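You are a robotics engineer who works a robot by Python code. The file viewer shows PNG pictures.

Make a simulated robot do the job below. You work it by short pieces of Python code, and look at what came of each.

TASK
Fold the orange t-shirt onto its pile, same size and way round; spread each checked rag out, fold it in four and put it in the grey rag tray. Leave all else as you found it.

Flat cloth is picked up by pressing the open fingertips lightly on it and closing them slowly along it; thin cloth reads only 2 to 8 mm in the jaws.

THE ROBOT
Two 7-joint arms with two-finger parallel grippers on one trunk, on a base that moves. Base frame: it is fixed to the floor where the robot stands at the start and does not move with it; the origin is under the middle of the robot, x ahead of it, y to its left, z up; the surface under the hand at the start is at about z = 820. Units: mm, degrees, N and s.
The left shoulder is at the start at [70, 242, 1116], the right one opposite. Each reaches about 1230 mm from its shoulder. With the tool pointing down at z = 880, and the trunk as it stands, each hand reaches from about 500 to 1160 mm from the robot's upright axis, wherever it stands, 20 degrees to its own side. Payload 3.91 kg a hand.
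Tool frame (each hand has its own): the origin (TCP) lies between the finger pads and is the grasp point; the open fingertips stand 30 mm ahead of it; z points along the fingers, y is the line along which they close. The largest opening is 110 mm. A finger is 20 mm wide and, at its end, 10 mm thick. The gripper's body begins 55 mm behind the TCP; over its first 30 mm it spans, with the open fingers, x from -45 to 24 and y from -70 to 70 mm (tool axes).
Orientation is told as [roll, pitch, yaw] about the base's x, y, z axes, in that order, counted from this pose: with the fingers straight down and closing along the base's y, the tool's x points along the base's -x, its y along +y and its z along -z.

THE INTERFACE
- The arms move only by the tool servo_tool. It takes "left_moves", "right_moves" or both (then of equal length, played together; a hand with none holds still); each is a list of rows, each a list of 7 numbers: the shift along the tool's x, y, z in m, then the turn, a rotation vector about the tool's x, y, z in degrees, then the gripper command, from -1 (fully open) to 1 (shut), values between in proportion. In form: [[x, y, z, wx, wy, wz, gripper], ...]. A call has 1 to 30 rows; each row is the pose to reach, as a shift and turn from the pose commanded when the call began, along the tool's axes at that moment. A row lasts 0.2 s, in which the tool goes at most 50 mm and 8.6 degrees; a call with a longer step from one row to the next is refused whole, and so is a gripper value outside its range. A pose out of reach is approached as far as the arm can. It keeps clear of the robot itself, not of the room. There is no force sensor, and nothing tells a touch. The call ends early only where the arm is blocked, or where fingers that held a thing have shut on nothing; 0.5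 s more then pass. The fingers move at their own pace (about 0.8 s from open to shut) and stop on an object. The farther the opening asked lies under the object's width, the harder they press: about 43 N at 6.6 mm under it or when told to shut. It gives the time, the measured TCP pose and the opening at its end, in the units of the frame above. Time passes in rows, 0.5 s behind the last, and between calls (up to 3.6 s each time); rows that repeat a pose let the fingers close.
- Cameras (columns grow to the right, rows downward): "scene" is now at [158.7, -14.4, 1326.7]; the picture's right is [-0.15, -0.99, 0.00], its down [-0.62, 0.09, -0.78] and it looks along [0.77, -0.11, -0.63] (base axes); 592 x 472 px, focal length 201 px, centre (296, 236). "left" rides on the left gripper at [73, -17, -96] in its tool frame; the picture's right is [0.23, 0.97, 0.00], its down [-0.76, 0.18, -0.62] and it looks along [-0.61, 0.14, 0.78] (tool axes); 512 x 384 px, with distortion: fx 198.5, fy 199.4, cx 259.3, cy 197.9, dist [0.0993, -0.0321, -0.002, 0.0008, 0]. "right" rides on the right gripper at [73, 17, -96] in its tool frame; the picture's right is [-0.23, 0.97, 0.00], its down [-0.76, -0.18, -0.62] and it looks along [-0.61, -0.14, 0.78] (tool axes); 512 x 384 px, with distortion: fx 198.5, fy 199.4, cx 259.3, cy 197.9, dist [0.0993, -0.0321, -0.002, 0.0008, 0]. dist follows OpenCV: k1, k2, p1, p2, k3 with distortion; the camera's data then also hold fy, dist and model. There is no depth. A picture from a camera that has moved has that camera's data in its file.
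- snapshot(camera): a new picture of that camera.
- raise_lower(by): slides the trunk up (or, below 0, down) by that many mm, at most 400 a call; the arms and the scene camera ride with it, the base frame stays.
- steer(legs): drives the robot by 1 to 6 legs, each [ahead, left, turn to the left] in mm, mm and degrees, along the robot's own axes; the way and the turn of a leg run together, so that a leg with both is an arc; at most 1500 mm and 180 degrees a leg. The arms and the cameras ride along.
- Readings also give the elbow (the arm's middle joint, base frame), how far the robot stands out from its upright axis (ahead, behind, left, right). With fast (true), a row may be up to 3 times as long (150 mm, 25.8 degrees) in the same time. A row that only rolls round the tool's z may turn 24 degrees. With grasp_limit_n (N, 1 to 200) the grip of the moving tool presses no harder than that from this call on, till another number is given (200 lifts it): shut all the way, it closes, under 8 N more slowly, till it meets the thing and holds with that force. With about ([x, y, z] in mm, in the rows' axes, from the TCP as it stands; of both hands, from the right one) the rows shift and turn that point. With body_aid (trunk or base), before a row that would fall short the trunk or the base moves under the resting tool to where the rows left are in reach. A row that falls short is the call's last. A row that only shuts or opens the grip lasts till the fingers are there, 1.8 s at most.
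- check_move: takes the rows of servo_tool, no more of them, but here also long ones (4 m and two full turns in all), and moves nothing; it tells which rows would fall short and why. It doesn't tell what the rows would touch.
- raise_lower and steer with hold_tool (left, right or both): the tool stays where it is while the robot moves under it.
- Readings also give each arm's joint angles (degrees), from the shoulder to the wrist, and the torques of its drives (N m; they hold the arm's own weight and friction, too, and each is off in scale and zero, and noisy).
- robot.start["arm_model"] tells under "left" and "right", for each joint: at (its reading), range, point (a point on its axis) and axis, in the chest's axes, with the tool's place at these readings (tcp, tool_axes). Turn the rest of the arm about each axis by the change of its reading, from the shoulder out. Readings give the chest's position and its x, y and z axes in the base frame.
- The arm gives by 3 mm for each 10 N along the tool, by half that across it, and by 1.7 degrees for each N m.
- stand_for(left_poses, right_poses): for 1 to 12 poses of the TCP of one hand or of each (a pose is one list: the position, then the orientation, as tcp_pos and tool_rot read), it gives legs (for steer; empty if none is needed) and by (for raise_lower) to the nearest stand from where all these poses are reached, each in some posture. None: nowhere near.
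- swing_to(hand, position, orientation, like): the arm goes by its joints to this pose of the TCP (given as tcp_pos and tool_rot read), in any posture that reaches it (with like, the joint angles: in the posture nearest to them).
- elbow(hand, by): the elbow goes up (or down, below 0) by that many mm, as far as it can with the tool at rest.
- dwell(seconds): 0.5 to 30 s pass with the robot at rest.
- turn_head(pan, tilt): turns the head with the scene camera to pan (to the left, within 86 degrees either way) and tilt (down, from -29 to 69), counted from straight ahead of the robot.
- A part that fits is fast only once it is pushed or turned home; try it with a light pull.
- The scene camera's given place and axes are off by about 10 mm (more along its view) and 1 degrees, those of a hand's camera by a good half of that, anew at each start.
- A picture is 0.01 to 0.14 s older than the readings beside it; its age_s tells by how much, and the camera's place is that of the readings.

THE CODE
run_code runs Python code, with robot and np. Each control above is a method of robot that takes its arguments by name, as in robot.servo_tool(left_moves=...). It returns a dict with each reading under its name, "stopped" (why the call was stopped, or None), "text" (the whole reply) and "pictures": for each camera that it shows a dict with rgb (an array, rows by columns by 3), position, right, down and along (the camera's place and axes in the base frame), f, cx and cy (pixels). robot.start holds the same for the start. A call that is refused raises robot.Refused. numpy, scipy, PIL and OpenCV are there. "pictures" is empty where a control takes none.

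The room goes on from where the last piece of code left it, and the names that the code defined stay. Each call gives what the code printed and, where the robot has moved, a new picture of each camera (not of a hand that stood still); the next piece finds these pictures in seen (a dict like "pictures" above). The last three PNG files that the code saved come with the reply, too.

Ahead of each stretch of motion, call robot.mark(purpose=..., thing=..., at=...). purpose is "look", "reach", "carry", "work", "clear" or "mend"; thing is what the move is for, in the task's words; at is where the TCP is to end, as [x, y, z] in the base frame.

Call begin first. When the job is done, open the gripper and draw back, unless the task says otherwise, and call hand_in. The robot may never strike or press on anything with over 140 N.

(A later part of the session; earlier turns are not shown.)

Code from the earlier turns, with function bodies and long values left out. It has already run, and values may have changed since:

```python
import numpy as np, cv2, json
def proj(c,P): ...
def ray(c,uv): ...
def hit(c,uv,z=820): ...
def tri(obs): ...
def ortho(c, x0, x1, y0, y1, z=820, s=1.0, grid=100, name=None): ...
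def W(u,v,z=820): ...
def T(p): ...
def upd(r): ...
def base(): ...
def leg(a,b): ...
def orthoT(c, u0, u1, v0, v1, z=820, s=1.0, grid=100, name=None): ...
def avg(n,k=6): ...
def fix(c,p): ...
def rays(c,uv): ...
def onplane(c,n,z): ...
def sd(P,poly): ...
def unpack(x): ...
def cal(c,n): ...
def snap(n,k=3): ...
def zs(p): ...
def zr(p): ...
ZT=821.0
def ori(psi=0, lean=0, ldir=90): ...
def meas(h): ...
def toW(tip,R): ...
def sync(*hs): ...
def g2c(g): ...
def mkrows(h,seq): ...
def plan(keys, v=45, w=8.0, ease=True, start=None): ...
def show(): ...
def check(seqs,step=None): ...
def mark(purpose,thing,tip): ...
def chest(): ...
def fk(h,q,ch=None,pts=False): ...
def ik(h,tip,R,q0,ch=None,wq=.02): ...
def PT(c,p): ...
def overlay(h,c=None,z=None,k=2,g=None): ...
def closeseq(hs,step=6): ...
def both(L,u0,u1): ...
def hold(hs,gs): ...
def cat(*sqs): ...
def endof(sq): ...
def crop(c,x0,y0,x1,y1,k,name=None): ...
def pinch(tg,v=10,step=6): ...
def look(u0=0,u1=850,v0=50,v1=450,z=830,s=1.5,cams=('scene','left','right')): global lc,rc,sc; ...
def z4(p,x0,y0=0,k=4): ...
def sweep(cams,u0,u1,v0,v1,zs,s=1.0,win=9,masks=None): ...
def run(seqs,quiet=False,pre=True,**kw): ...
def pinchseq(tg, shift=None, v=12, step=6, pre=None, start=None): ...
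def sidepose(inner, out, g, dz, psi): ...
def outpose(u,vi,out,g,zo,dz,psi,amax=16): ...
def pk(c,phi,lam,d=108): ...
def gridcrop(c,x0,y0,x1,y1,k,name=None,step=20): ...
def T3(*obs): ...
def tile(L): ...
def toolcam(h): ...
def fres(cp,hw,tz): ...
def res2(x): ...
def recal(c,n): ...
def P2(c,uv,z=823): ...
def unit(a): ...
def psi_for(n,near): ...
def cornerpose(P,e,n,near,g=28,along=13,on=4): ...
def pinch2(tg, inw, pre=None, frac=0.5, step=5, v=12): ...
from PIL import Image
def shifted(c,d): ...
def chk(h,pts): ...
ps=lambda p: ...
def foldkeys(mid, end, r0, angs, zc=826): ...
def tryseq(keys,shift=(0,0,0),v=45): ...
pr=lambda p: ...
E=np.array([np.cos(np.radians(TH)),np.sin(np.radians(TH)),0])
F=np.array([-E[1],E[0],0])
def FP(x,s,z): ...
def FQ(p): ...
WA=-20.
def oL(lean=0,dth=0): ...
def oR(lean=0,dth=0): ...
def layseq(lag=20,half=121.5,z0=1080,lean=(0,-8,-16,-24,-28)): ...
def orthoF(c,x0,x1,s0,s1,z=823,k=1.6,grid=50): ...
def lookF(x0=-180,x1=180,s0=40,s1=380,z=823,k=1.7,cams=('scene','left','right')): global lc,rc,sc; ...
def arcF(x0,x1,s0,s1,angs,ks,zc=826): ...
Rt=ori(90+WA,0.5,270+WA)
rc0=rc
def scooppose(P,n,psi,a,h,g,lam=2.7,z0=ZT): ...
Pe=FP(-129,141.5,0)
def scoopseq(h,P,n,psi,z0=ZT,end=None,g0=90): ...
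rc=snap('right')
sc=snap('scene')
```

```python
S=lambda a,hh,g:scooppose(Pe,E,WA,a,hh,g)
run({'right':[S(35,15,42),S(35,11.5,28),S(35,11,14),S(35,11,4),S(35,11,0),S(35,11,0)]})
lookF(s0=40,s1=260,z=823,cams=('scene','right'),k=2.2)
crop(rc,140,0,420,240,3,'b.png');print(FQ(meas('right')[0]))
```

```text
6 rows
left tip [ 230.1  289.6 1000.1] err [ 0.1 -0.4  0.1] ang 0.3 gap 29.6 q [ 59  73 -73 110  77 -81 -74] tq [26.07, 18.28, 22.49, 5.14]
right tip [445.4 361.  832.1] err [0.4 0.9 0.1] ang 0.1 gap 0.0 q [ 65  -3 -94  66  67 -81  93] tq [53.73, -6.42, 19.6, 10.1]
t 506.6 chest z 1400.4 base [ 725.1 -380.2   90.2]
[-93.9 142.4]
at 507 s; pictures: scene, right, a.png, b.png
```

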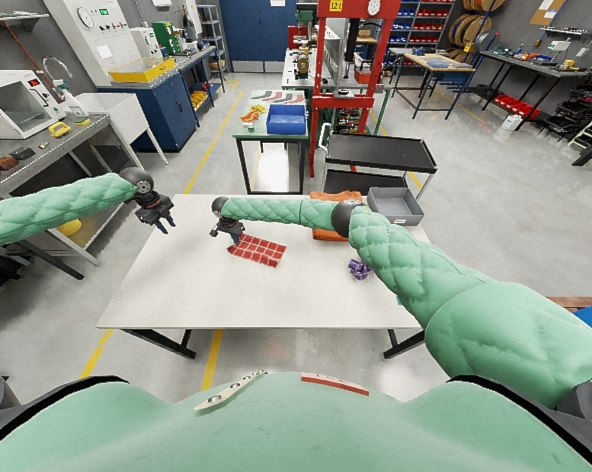

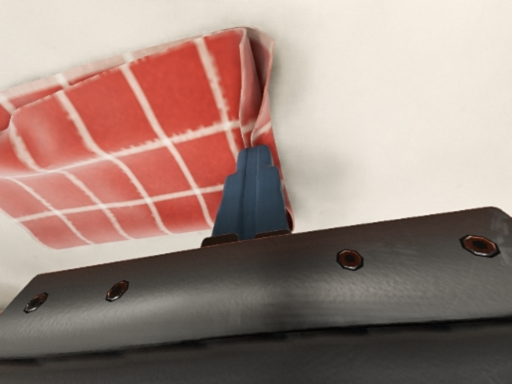

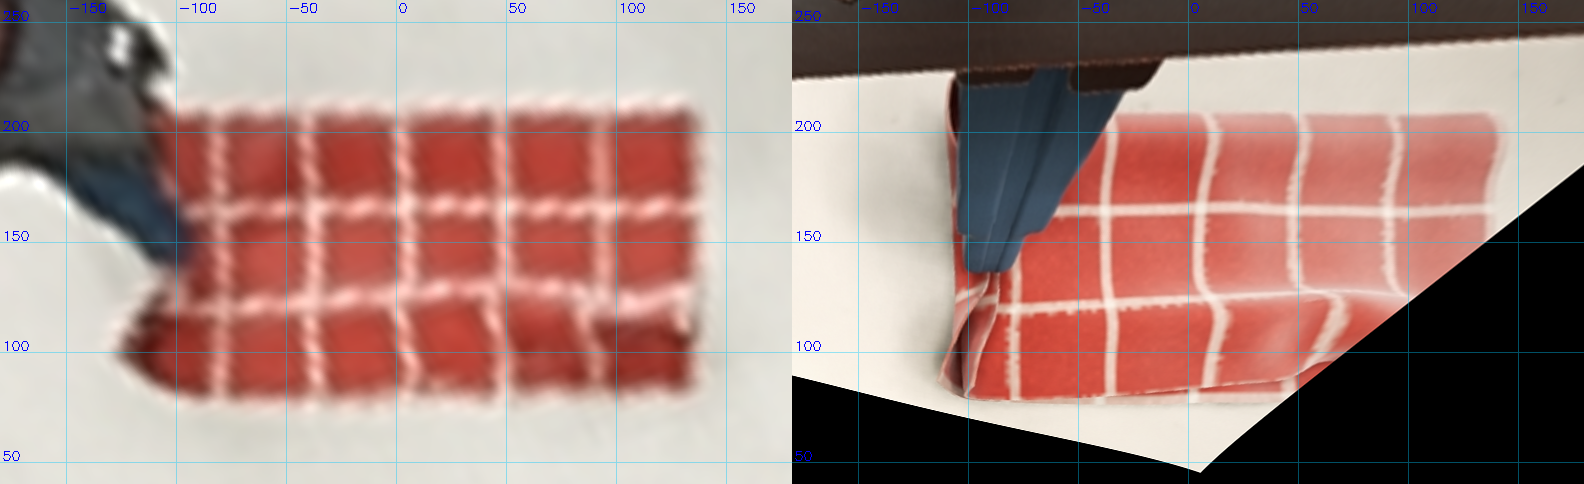

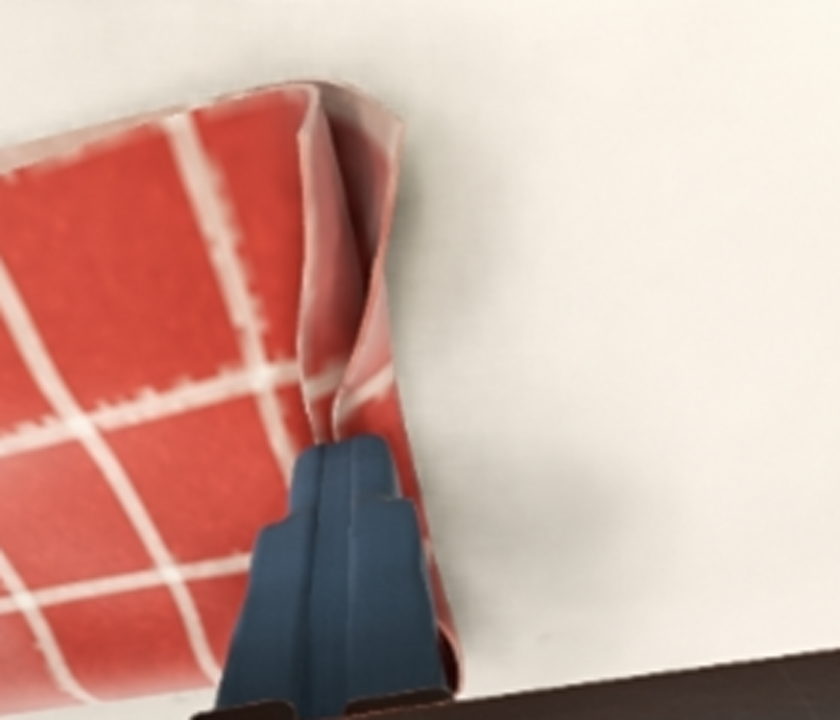

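```python
rc0=rc
mark('mend','red checked rag: short edge',FP(-90,141.5,845))
run({'right':[S(35,22,0),S(26,28,26),S(17,28,50)]})
rc=snap('right')
Image.fromarray(np.hstack([crop(rc0,200,10,340,190,5),crop(rc,200,10,340,190,5)])).save('b.png')
```

```text
3 rows
left tip [ 230.3  289.6 1000.1] err [ 0.3 -0.4  0.1] ang 0.3 gap 29.6 q [ 59  73 -73 110  77 -81 -74] tq [27.01, 18.3, 23.57, 5.17]
right tip [451.9 358.8 849.9] err [ 0.3  1.1 -0.2] ang 0.1 gap 49.6 q [ 66  -2 -94  69  68 -82  94] tq [54.04, -7.52, 19.81, 9.71]
t 507.5 chest z 1401.0 base [ 725.1 -380.3   90.2]
at 508 s; pictures: scene, right, b.png
```

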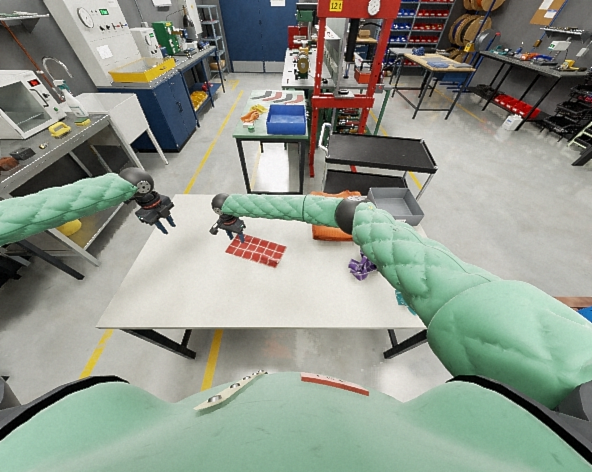

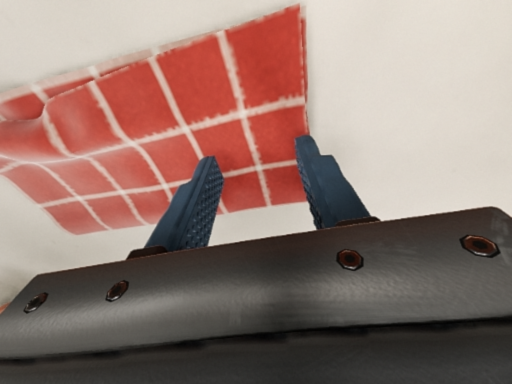

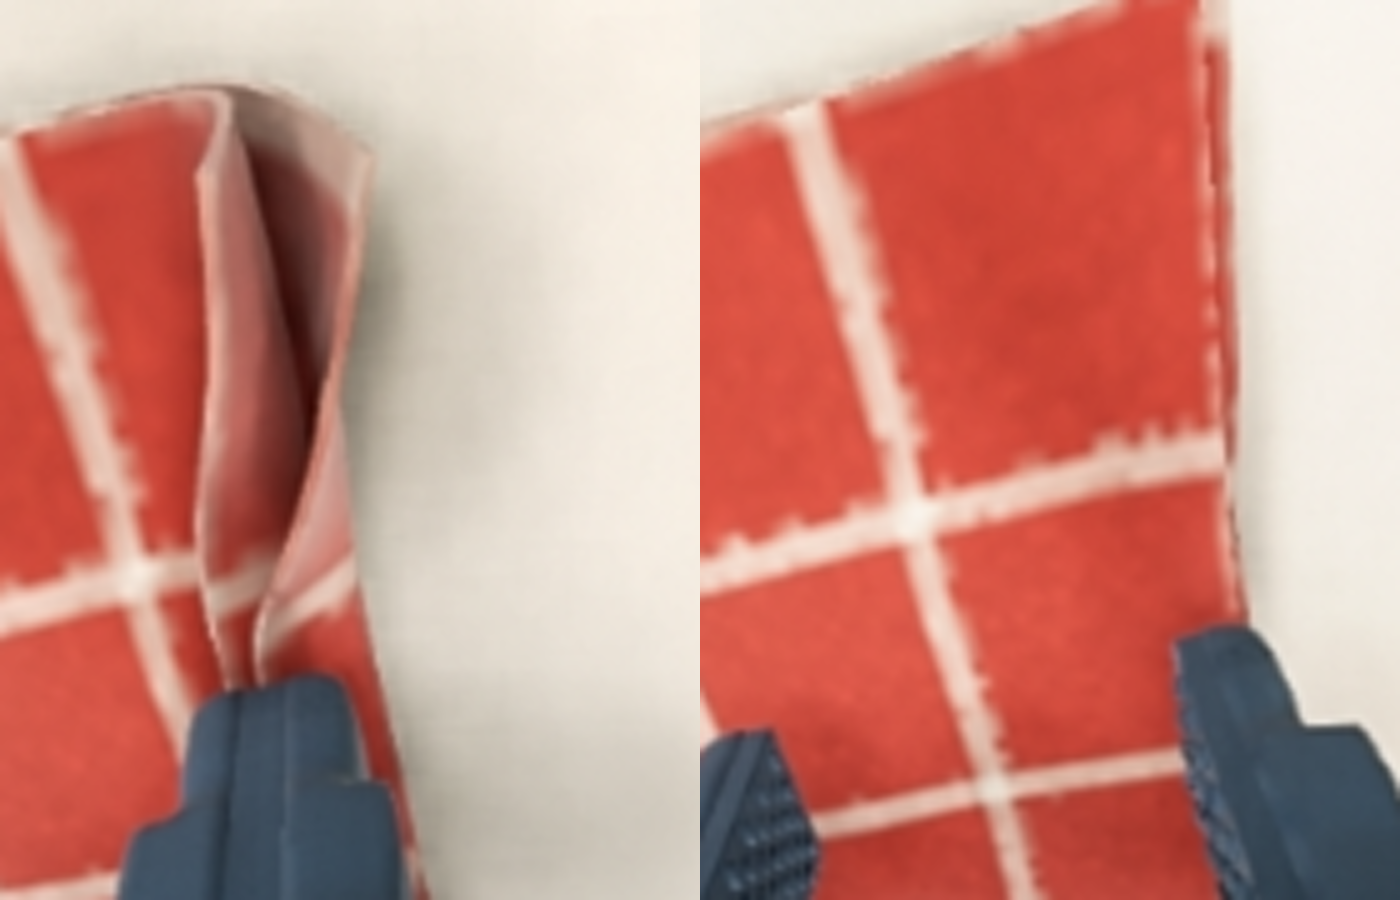

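```python
pe=FQ(P2(rc,(306,105),823));print(pe)
Pe=FP(pe[0],141.5,0)
def scoopseq(h,P,n,psi,z0=ZT,g0=84):
    S=lambda a,hh,g=g0,lam=3:scooppose(P,n,psi,a,hh,g,lam=lam,z0=z0)
    a=plan({h:[S(-7,12),S(-6,-.9)]},v=[25,7])
    b={h:[S(-1.5,-.9),S(2.5,-.6),S(5,3,g0-5,7),S(8,7.5,g0-14,13),S(11.5,12,g0-24,20),S(16,15,g0-34,27),S(22,15,g0-44,33),S(28,14,g0-50,38),S(33,13,g0-54,40)]}
    return cat(a,b)
mark('work','red checked rag: second fold',FP(115,141,838))
run(scoopseq('right',Pe,E,WA))
rc=snap('right');lc=snap('left');sc=snap('scene')
Image.fromarray(np.hstack([crop(rc,140,0,420,240,3),crop(sc,205,215,285,275,12)])).save('b.png')
```

```text
[-122.6  124.1]
Traceback (most recent call last):
  File "code153", line 10, in <module>
    run(scoopseq('right',Pe,E,WA))
    ~~~^^^^^^^^^^^^^^^^^^^^^^^^^^^
  File "code44", line 8, in run
    if 'every row is in reach' not in t: raise RuntimeError('precheck (%d rows): '%n+t)
                                         ^^^^^^^^^^^^^^^^^^^^^^^^^^^^^^^^^^^^^^^^^^^^^^
RuntimeError: precheck (13 rows): right hand would fall short: row 13 (row 13: joint 2 at its end (1 is at the shoulder); short by 4.0 mm and 3.0 degrees; the last pose is in reach with the trunk moved by -50.0 mm; with body_aid the robot looks for a place from which the rows are in reach)
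at 508 s; pictures: scene
```

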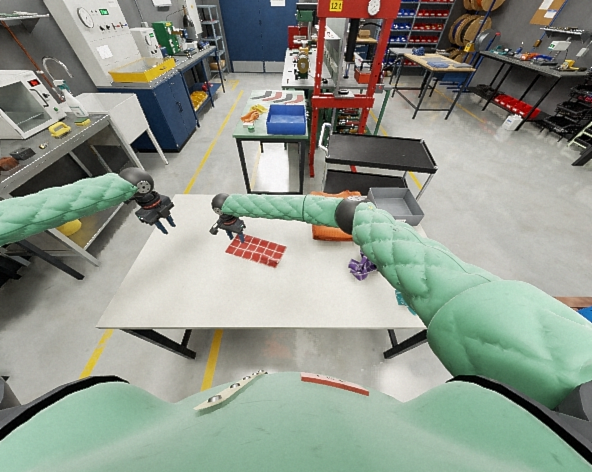

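```python
def scoopseq(h,P,n,psi,z0=ZT,g0=84,lm=32):
    S=lambda a,hh,g=g0,lam=3:scooppose(P,n,psi,a,hh,g,lam=min(lam,lm),z0=z0)
    a=plan({h:[S(-7,12),S(-6,-.9)]},v=[25,7])
    b={h:[S(-1.5,-.9),S(2.5,-.6),S(5,3,g0-5,7),S(8,7.5,g0-14,13),S(11.5,12,g0-24,20),S(16,15,g0-34,27),S(21,15,g0-44,33),S(26,14,g0-50,38),S(30,13,g0-54,40)]}
    return cat(a,b)
Pe=FP(-124,141.5,0)
run(scoopseq('right',Pe,E,WA))
rc=snap('right');lc=snap('left');sc=snap('scene')
Image.fromarray(np.hstack([crop(rc,140,0,420,240,3),crop(sc,205,215,285,275,12)])).save('b.png')
```

```text
13 rows
left tip [ 230.7  289.8 1000.4] err [ 0.7 -0.2  0.4] ang 0.3 gap 29.6 q [ 59  73 -73 110  77 -82 -74] tq [26.01, 18.17, 22.78, 4.88]
right tip [457.4 356.9 842.1] err [0.3 1.2 0.2] ang 0.4 gap 29.6 q [  67  -18 -100   43   73 -104   85] tq [53.37, -10.97, 14.63, 6.94]
t 510.4 chest z 1400.9 base [ 725.1 -380.2   90.2]
at 511 s; pictures: scene, right, b.png
```

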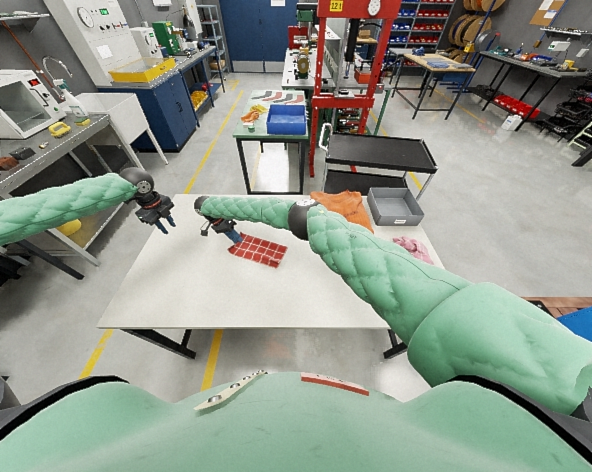

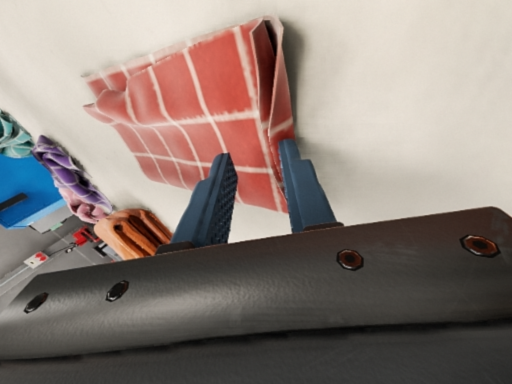

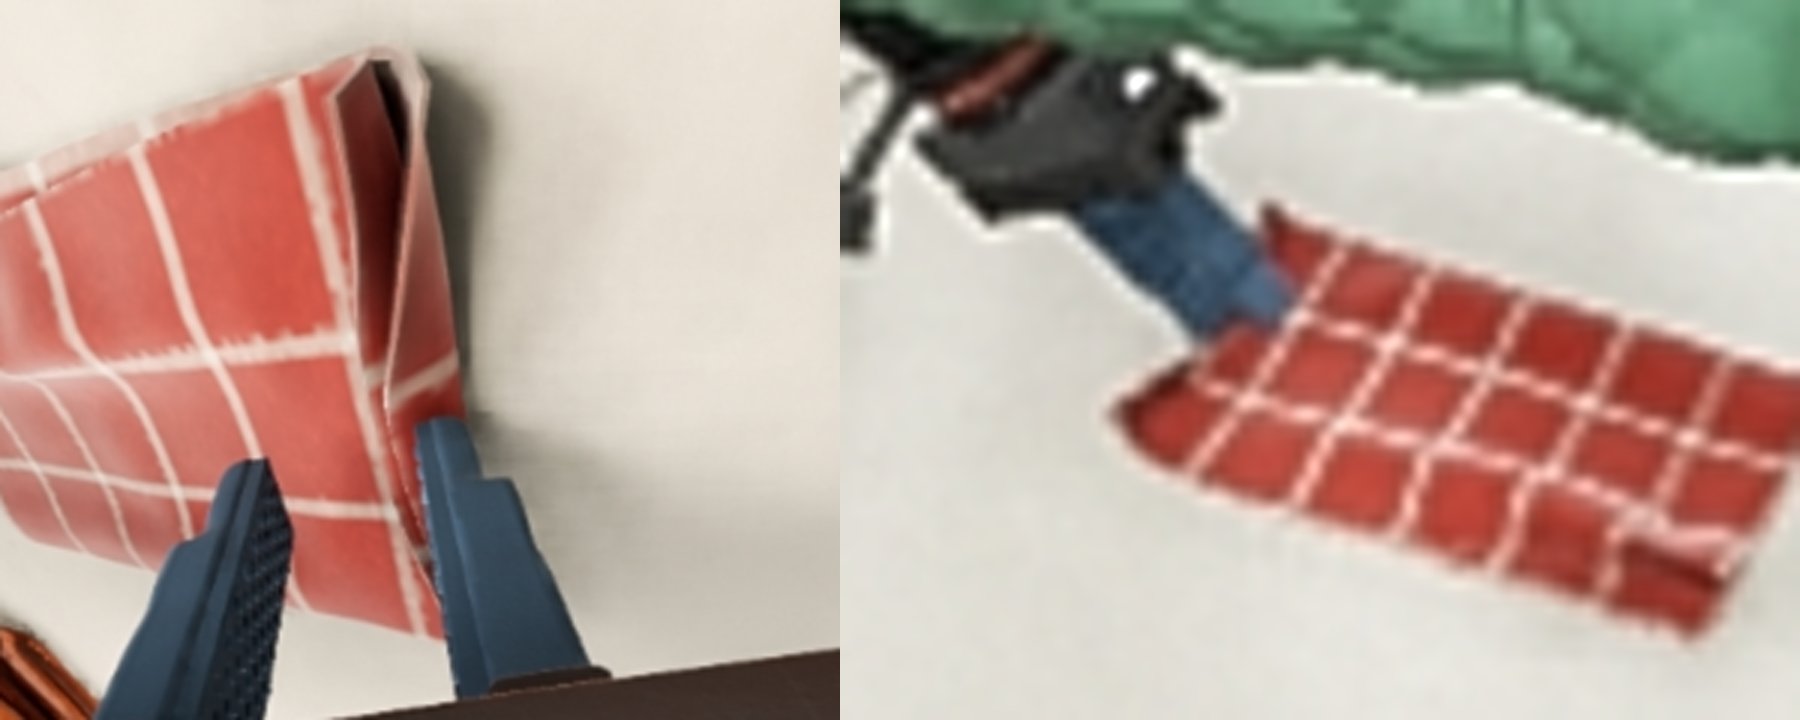

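```python
pr=lambda p:z4(p,140,0,3)
print('stripe',FQ(P2(rc,pr((208,352)),824)),'base',FQ(P2(rc,pr((460,365)),825)),'edge',[FQ(P2(rc,pr((390,405)),z)) for z in (832,838,844)])
lookF(x0=-160,x1=0,s0=60,s1=220,z=824,cams=('scene','right'),k=4.5)
```

```text
stripe [-31.4 120.1] base [-101.6  124.1] edge [array([-88.4, 129.1]), array([-92.5, 126.3]), array([-96.6, 123.5])]
at 511 s; pictures: a.png
```

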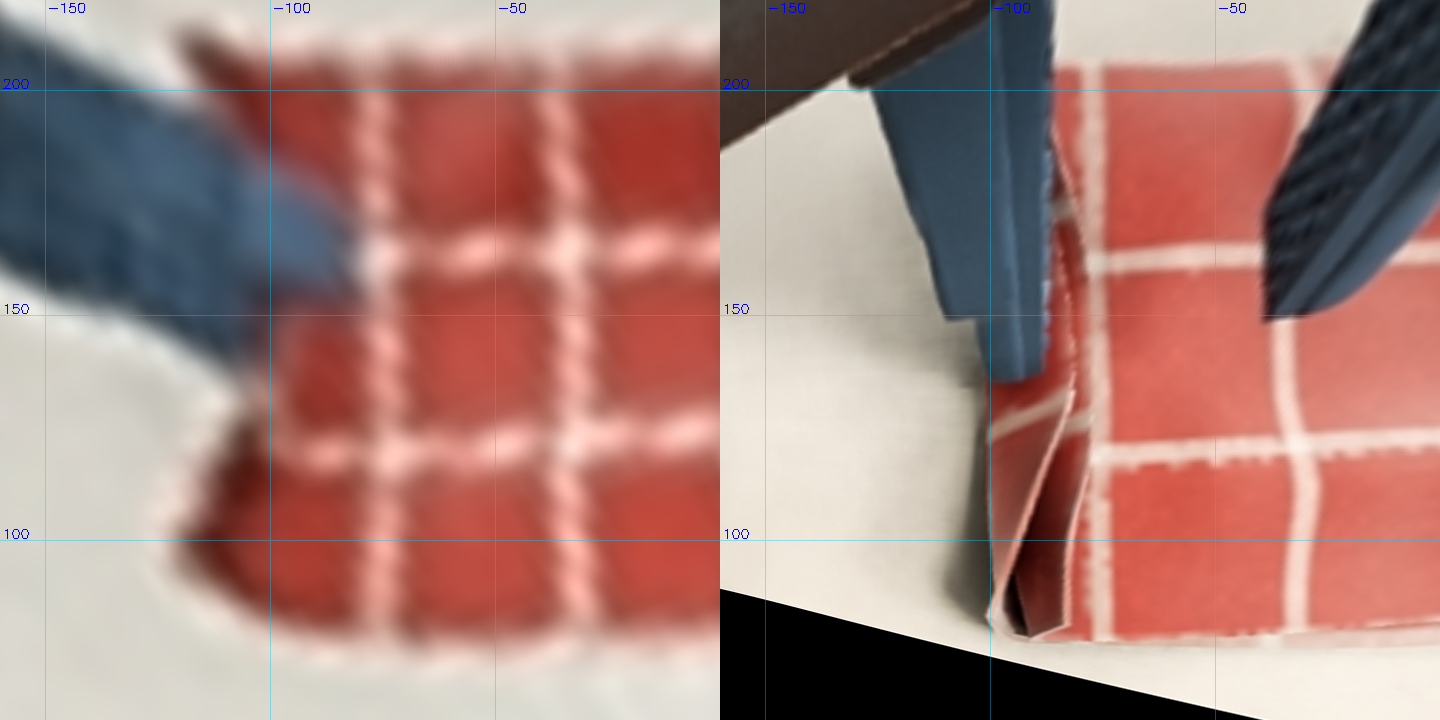

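```python
P0=FP(0,141.5,0);S=lambda x,hh,g,l:scooppose(P0,E,WA,x,hh,g,lam=l)
run({'right':[S(-97,11.5,30,25),S(-100,9.5,30,18),S(-102,7,30,11),S(-103,4.5,26,4),S(-103,4.3,14,3),S(-102,4.3,4,3),S(-102,4.3,0,3),S(-102,4.3,0,3)]})
rc=snap('right');crop(rc,140,0,420,240,3,'b.png');
```

```text
8 rows
left tip [ 230.3  289.6 1000.1] err [ 0.3 -0.4  0.1] ang 0.3 gap 29.6 q [ 59  73 -73 110  77 -82 -74] tq [27.31, 17.75, 22.11, 5.4]
right tip [437.1 363.7 825.7] err [-0.5  0.8  0.4] ang 0.0 gap 2.4 q [ 65  -5 -94  64  68 -80  92] tq [52.7, -6.35, 18.18, 9.21]
t 512.4 chest z 1399.9 base [ 725.1 -380.2   90.2]
at 512 s; pictures: scene, right, b.png
```

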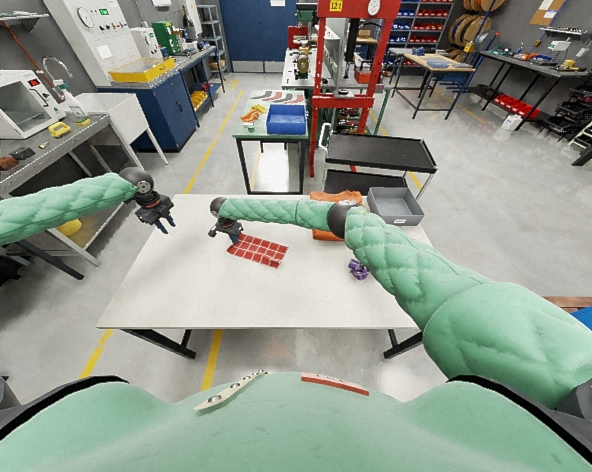

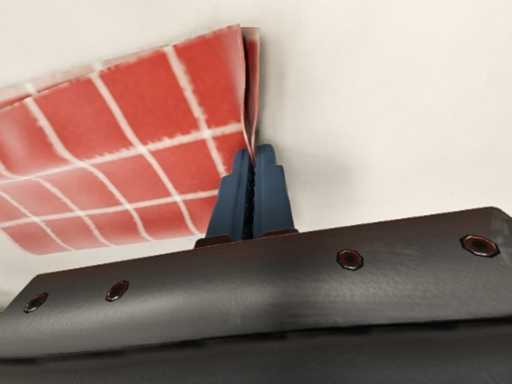

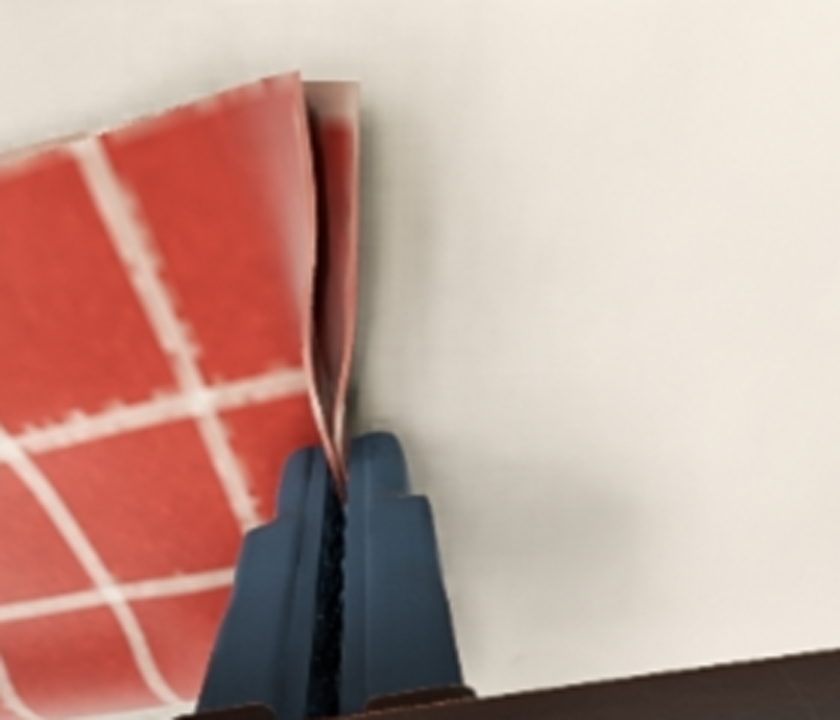

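```python
def arcP(p0,p1,angs,ks,zc=826):
    p0=np.array([p0[0],p0[1],0.]);p1=np.array([p1[0],p1[1],0.]);c=(p0+p1)/2;d=(p0-p1)/2;r=np.linalg.norm(d)
    return [c+d*k*np.cos(np.radians(a))+np.array([0,0,zc+r*k*np.sin(np.radians(a))]) for a,k in zip(angs,ks)]
K=arcP(FP(-105,141.5,0),FP(131,143,0),[15,48,90,132,158],[.96,.88,.84,.9,.97])
sq=plan({'right':[(p,ori(WA,l,WA),None) for p,l in zip(K,(3,-4,-18,-34,-44))]},v=[16,26,28,28,22])
run(sq)
lookF(x0=-60,x1=200,s0=40,s1=250,z=824,cams=('scene','right'),k=3)
```

```text
14 rows
left tip [ 229.9  289.7 1000. ] err [-0.1 -0.3  0. ] ang 0.3 gap 29.6 q [ 59  73 -73 109  77 -81 -74] tq [26.17, 17.58, 23.27, 5.32]
right tip [645.6 289.5 868.9] err [-0.3  0.9  0. ] ang 0.1 gap 2.4 q [ 51  36 -85 108  51 -38  94] tq [41.96, 7.29, 19.34, 13.44]
t 515.6 chest z 1401.7 base [ 725.1 -380.2   90.2]
at 516 s; pictures: scene, right, a.png
```

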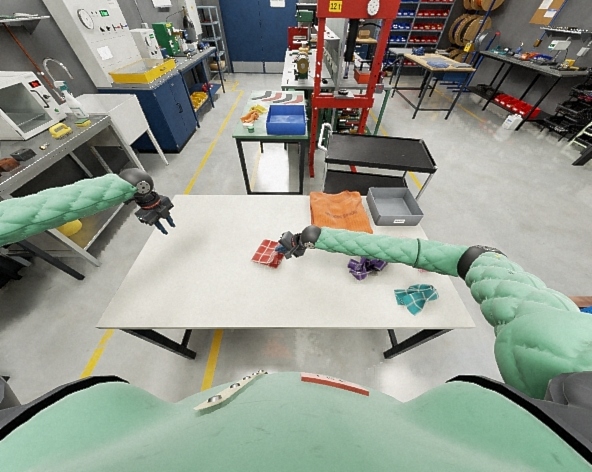

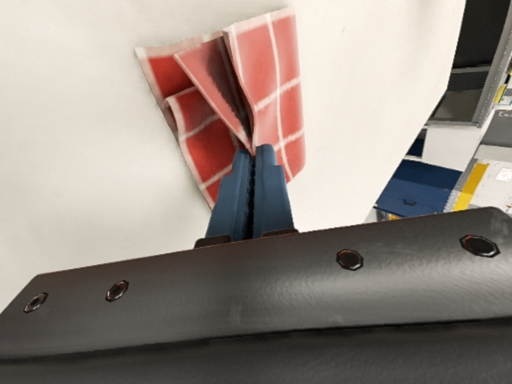

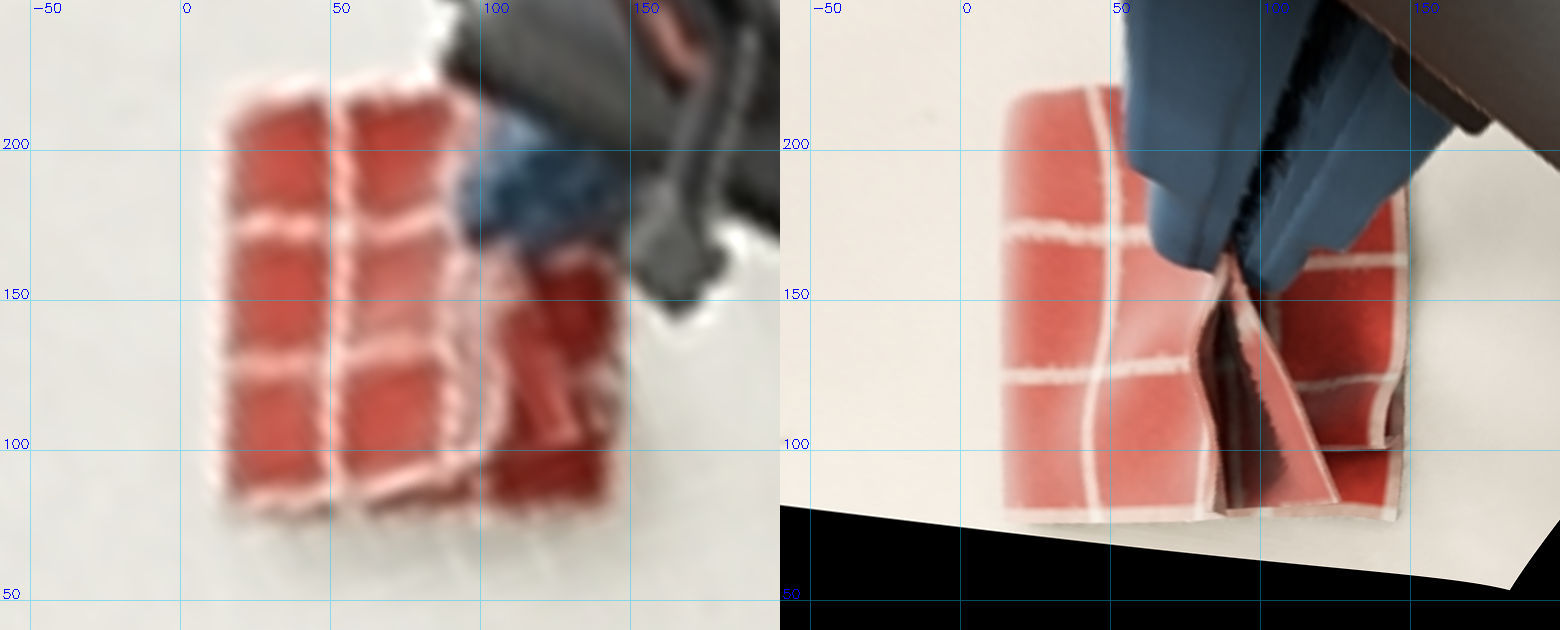

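```python
run(plan({'right':[(FP(131,142.5,853),ori(WA,-48,WA),None),(FP(134,142.5,843),ori(WA,-50,WA),None)]},v=10),quiet=True)
rc=snap('right');im0=crop(rc,100,0,380,240,3)
mark('clear','red checked rag',FP(175,142,880))
run(cat({'right':[(FP(134,142.5,843),ori(WA,-50,WA),18)]},plan({'right':[(FP(146,142.5,843),ori(WA,-48,WA),18),(FP(166,143,852),ori(WA,-42,WA),18),(FP(165,150,895),ori(WA+15,-22,WA),30)]},v=[12,16,30],start={'right':(FP(134,142.5,843),ori(WA,-50,WA),18)})))
lookF(x0=-60,x1=200,s0=40,s1=250,z=826,cams=('scene','right'),k=3)
Image.fromarray(im0).save('b.png')
```

```text
8 rows
left tip [230.4 289.7 999.9] err [ 0.4 -0.3 -0.1] ang 0.3 gap 29.6 q [ 59  73 -73 109  77 -81 -74] tq [27.18, 18.3, 23.17, 5.73]
right tip [691.6 279.6 895. ] err [0.2 0.1 0. ] ang 0.3 gap 30.4 q [ 64  35 -93 110  60 -60  84] tq [45.79, 5.55, 20.56, 11.0]
t 519.3 chest z 1401.6 base [ 725.1 -380.3   90.2]
at 519 s; pictures: scene, right, a.png, b.png
```

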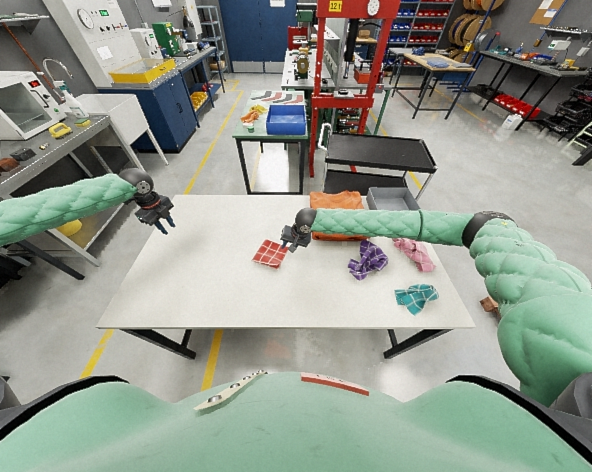

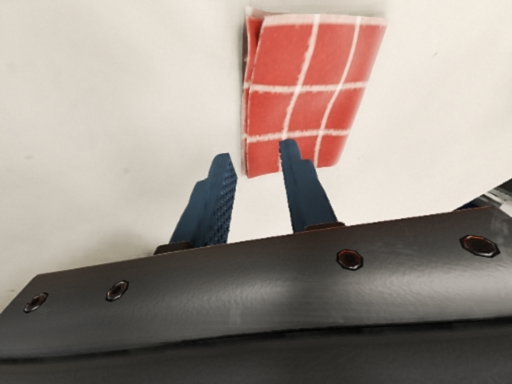

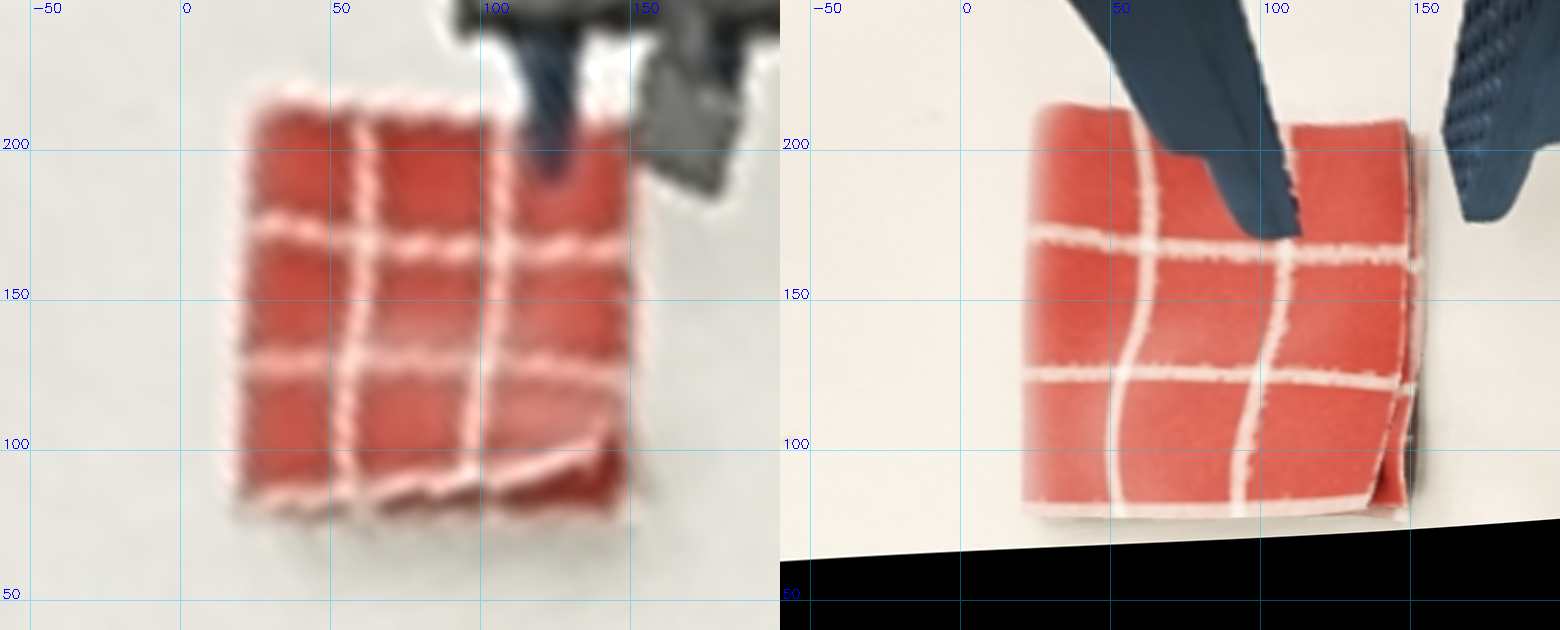

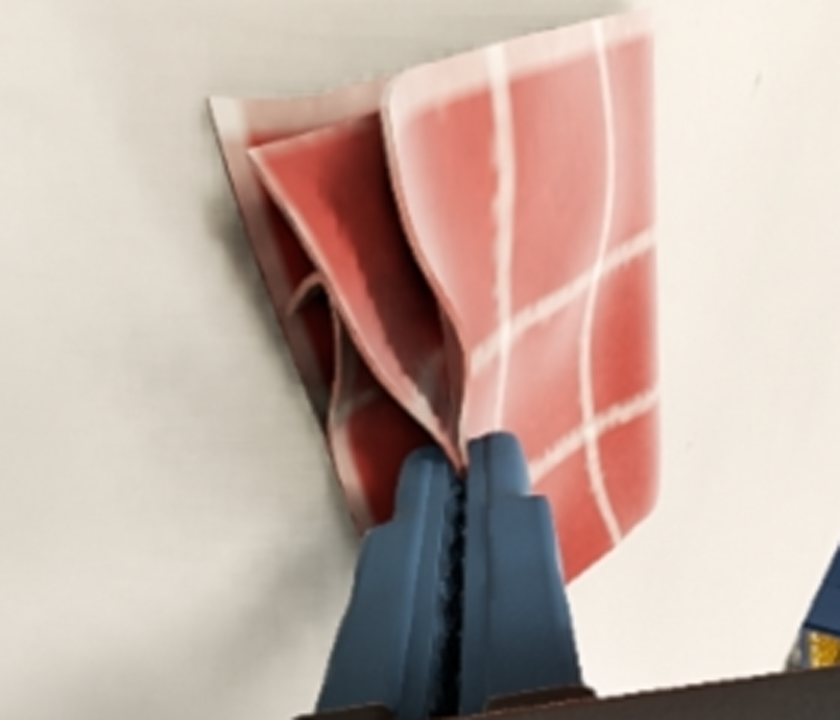

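```python
Ps=FP(88,208,0);nF=-F
mark('reach','red checked rag: closed edge',scooppose(Ps,nF,70,-7,0,70)[0])
run(plan({'right':[scooppose(Ps,nF,70,-9,42,76,lam=5)]},v=30,w=8.4))
lookF(x0=-20,x1=200,s0=50,s1=250,z=824,cams=('scene','right'),k=3.5)
```

```text
11 rows
left tip [ 230.4  289.5 1000.4] err [ 0.4 -0.5  0.4] ang 0.3 gap 29.6 q [ 59  73 -73 110  77 -81 -74] tq [25.67, 17.64, 22.74, 5.08]
right tip [629.6 334.2 866.3] err [0.7 0.9 0. ] ang 0.2 gap 75.6 q [  74   18 -103   90   79  -72    5] tq [54.23, -0.15, 21.57, 7.44]
t 522.1 chest z 1400.7 base [ 725.1 -380.2   90.2]
at 522 s; pictures: scene, right, a.png
```

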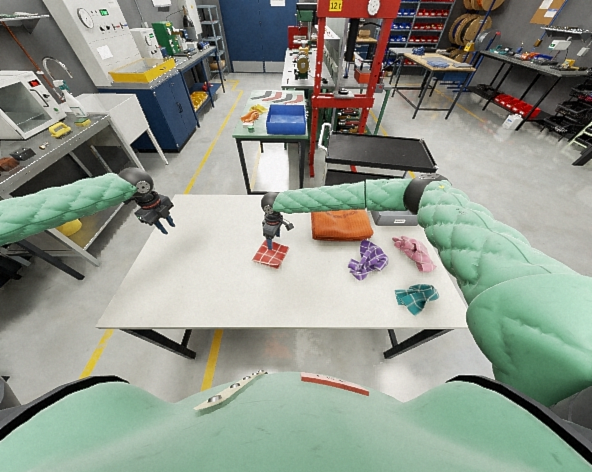

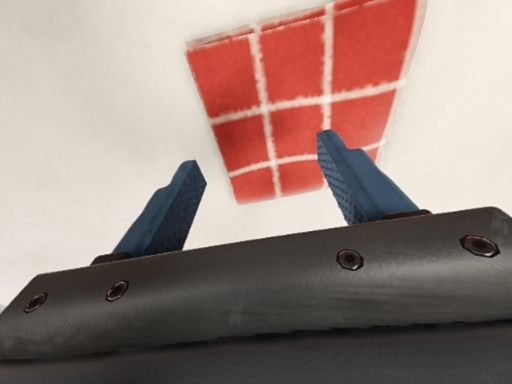

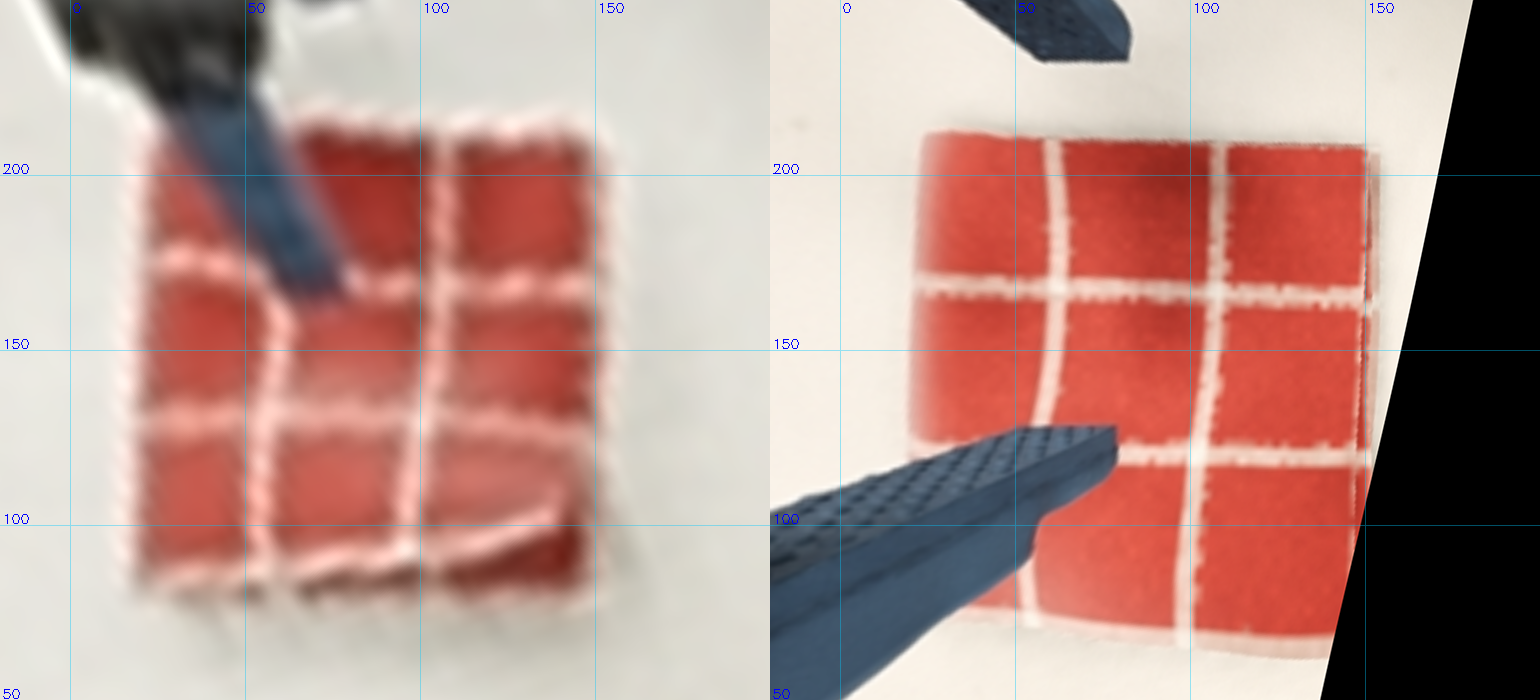

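```python
Ps=FP(88,208.5,0)
S=lambda a,hh,g,l:scooppose(Ps,nF,70,a,hh,g,lam=l)
a=plan({'right':[S(-7,12,60,7),S(-6,-.2,60,7)]},v=[25,7])
b={'right':[S(-1.5,-.2,60,7),S(2.5,0,60,7),S(5,3.5,60,7),S(8,8,55,7),S(12,12.5,48,6),S(16.5,15.5,40,5),S(20,13,34,4)]}
run(cat(a,b))
lookF(x0=-20,x1=200,s0=50,s1=250,z=824,cams=('scene','right'),k=3.5)
crop(rc,150,0,430,240,3,'b.png');
```

```text
12 rows
left tip [ 230.1  289.7 1000.1] err [ 0.1 -0.3  0.1] ang 0.3 gap 29.6 q [ 59  73 -73 110  77 -81 -74] tq [26.95, 18.35, 22.91, 5.2]
right tip [626.6 326.9 834.9] err [ 0.3  0.8 -0.3] ang 0.2 gap 33.6 q [  73   17 -105   89   77  -70    6] tq [54.45, -0.16, 20.87, 8.1]
t 525.0 chest z 1400.9 base [ 725.1 -380.2   90.2]
at 525 s; pictures: scene, right, a.png, b.png
```

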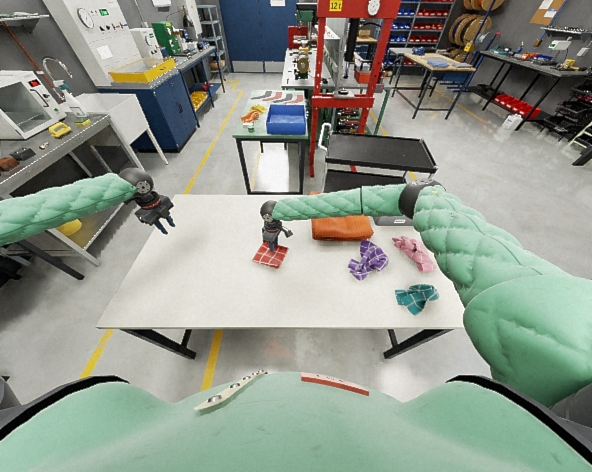

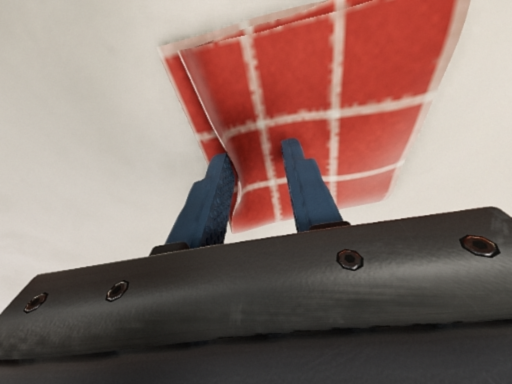

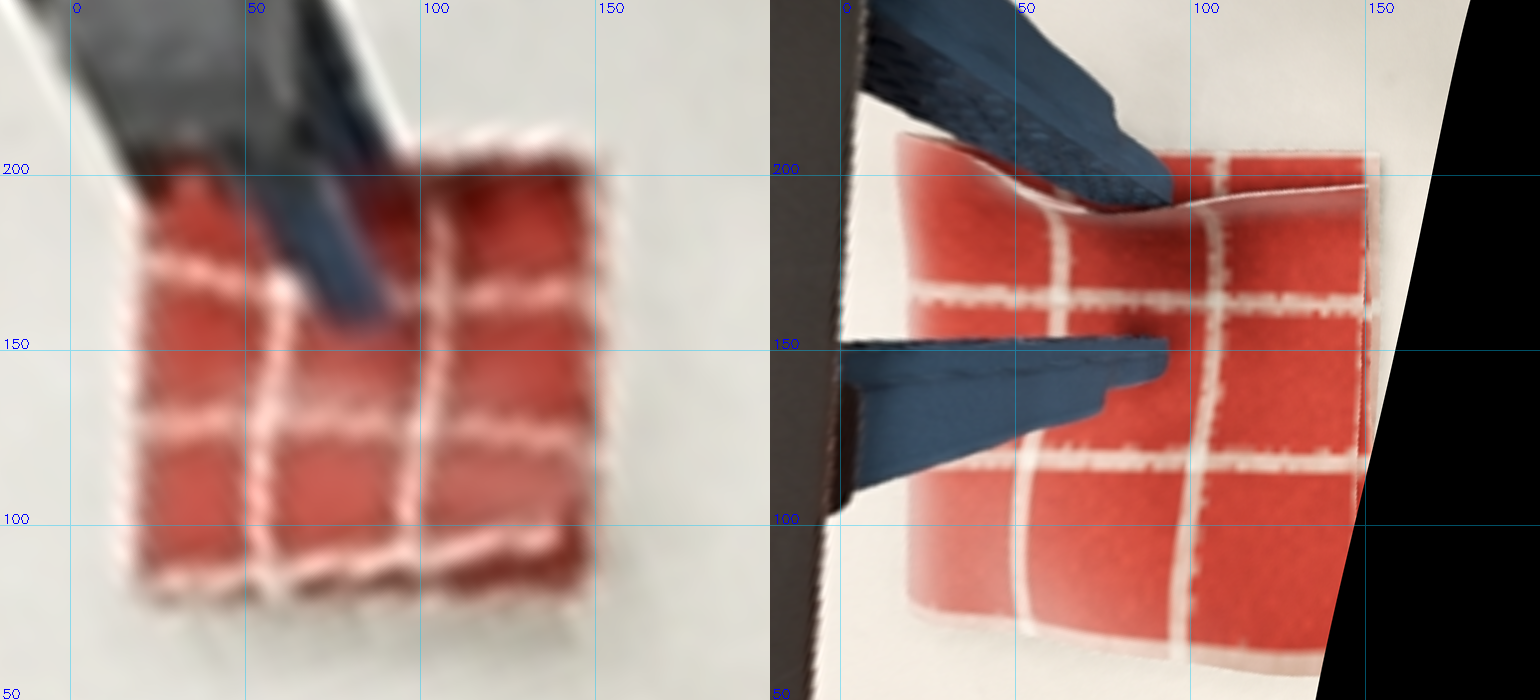

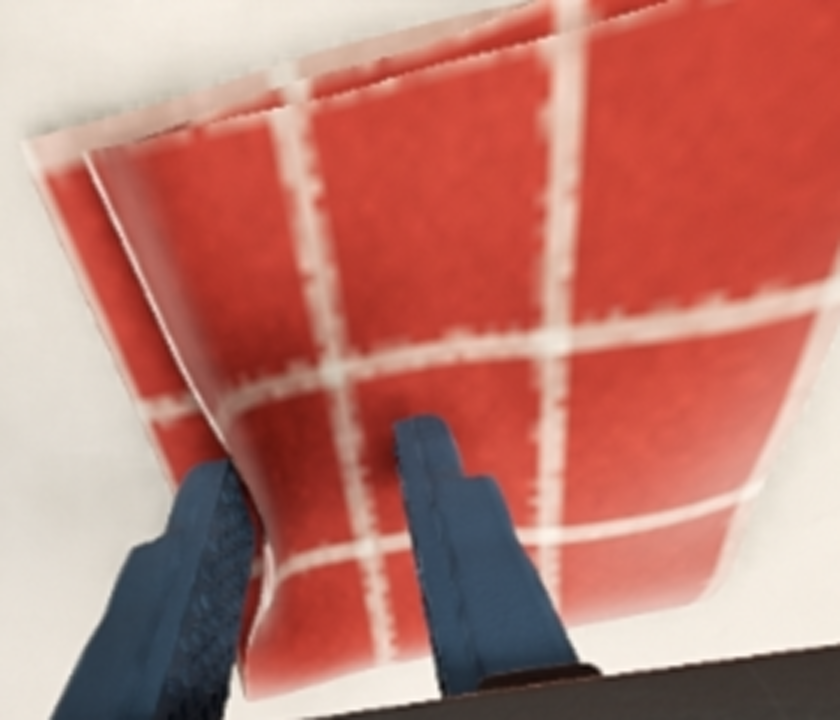

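```python
Ps=FP(88,206.5,0)
S=lambda a,hh,g,l:scooppose(Ps,nF,70,a,hh,g,lam=l)
mark('mend','red checked rag: closed edge',S(0,0,60,3)[0])
b={'right':[S(6,12,46,3),S(-6,9,60,3),S(-7,3,60,2.5),S(-7,-1.2,60,2.5),S(-2,-1.2,55,2.5),S(2,-1.2,51,2.5),S(5,-1.2,48,2.5),S(5.5,-1,48,2.5)]}
run(b,quiet=True);rc=snap('right');im0=crop(rc,130,0,410,240,3);show()
b={'right':[S(6.5,3.5,48,2.5),S(8.5,8.5,48,2.5),S(12,13,44,2.5),S(16,15.5,38,2.5),S(19,13,32,2.5)]}
run(b)
lookF(x0=-20,x1=200,s0=50,s1=250,z=824,cams=('scene','right'),k=3.5)
Image.fromarray(np.hstack([im0,crop(rc,130,0,410,240,3)])).save('b.png')
```

```text
left tip [230.2 289.6 999.9] err [ 0.2 -0.4 -0.1] ang 0.3 gap 29.6 q [ 59  73 -73 110  77 -81 -74] tq [26.91, 18.13, 23.14, 5.3]
right tip [628.6 332.4 821.9] err [0.4 1.2 0.9] ang 0.2 gap 46.4 q [  73   16 -106   88   75  -69    6] tq [51.81, 0.01, 19.63, 7.99]
t 526.8 chest z 1400.3 base [ 725.1 -380.2   90.2]
5 rows
left tip [ 230.1  289.7 1000. ] err [ 0.1 -0.3  0. ] ang 0.3 gap 29.6 q [ 59  73 -73 110  77 -81 -74] tq [26.87, 18.1, 22.54, 5.0]
right tip [626.7 326.5 834.7] err [0.4 0.5 0. ] ang 0.3 gap 32.0 q [  73   16 -105   89   76  -70    7] tq [54.43, -0.01, 21.29, 8.44]
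t 528.2 chest z 1400.3 base [ 725.1 -380.3   90.2]
at 528 s; pictures: scene, a.png, b.png
```

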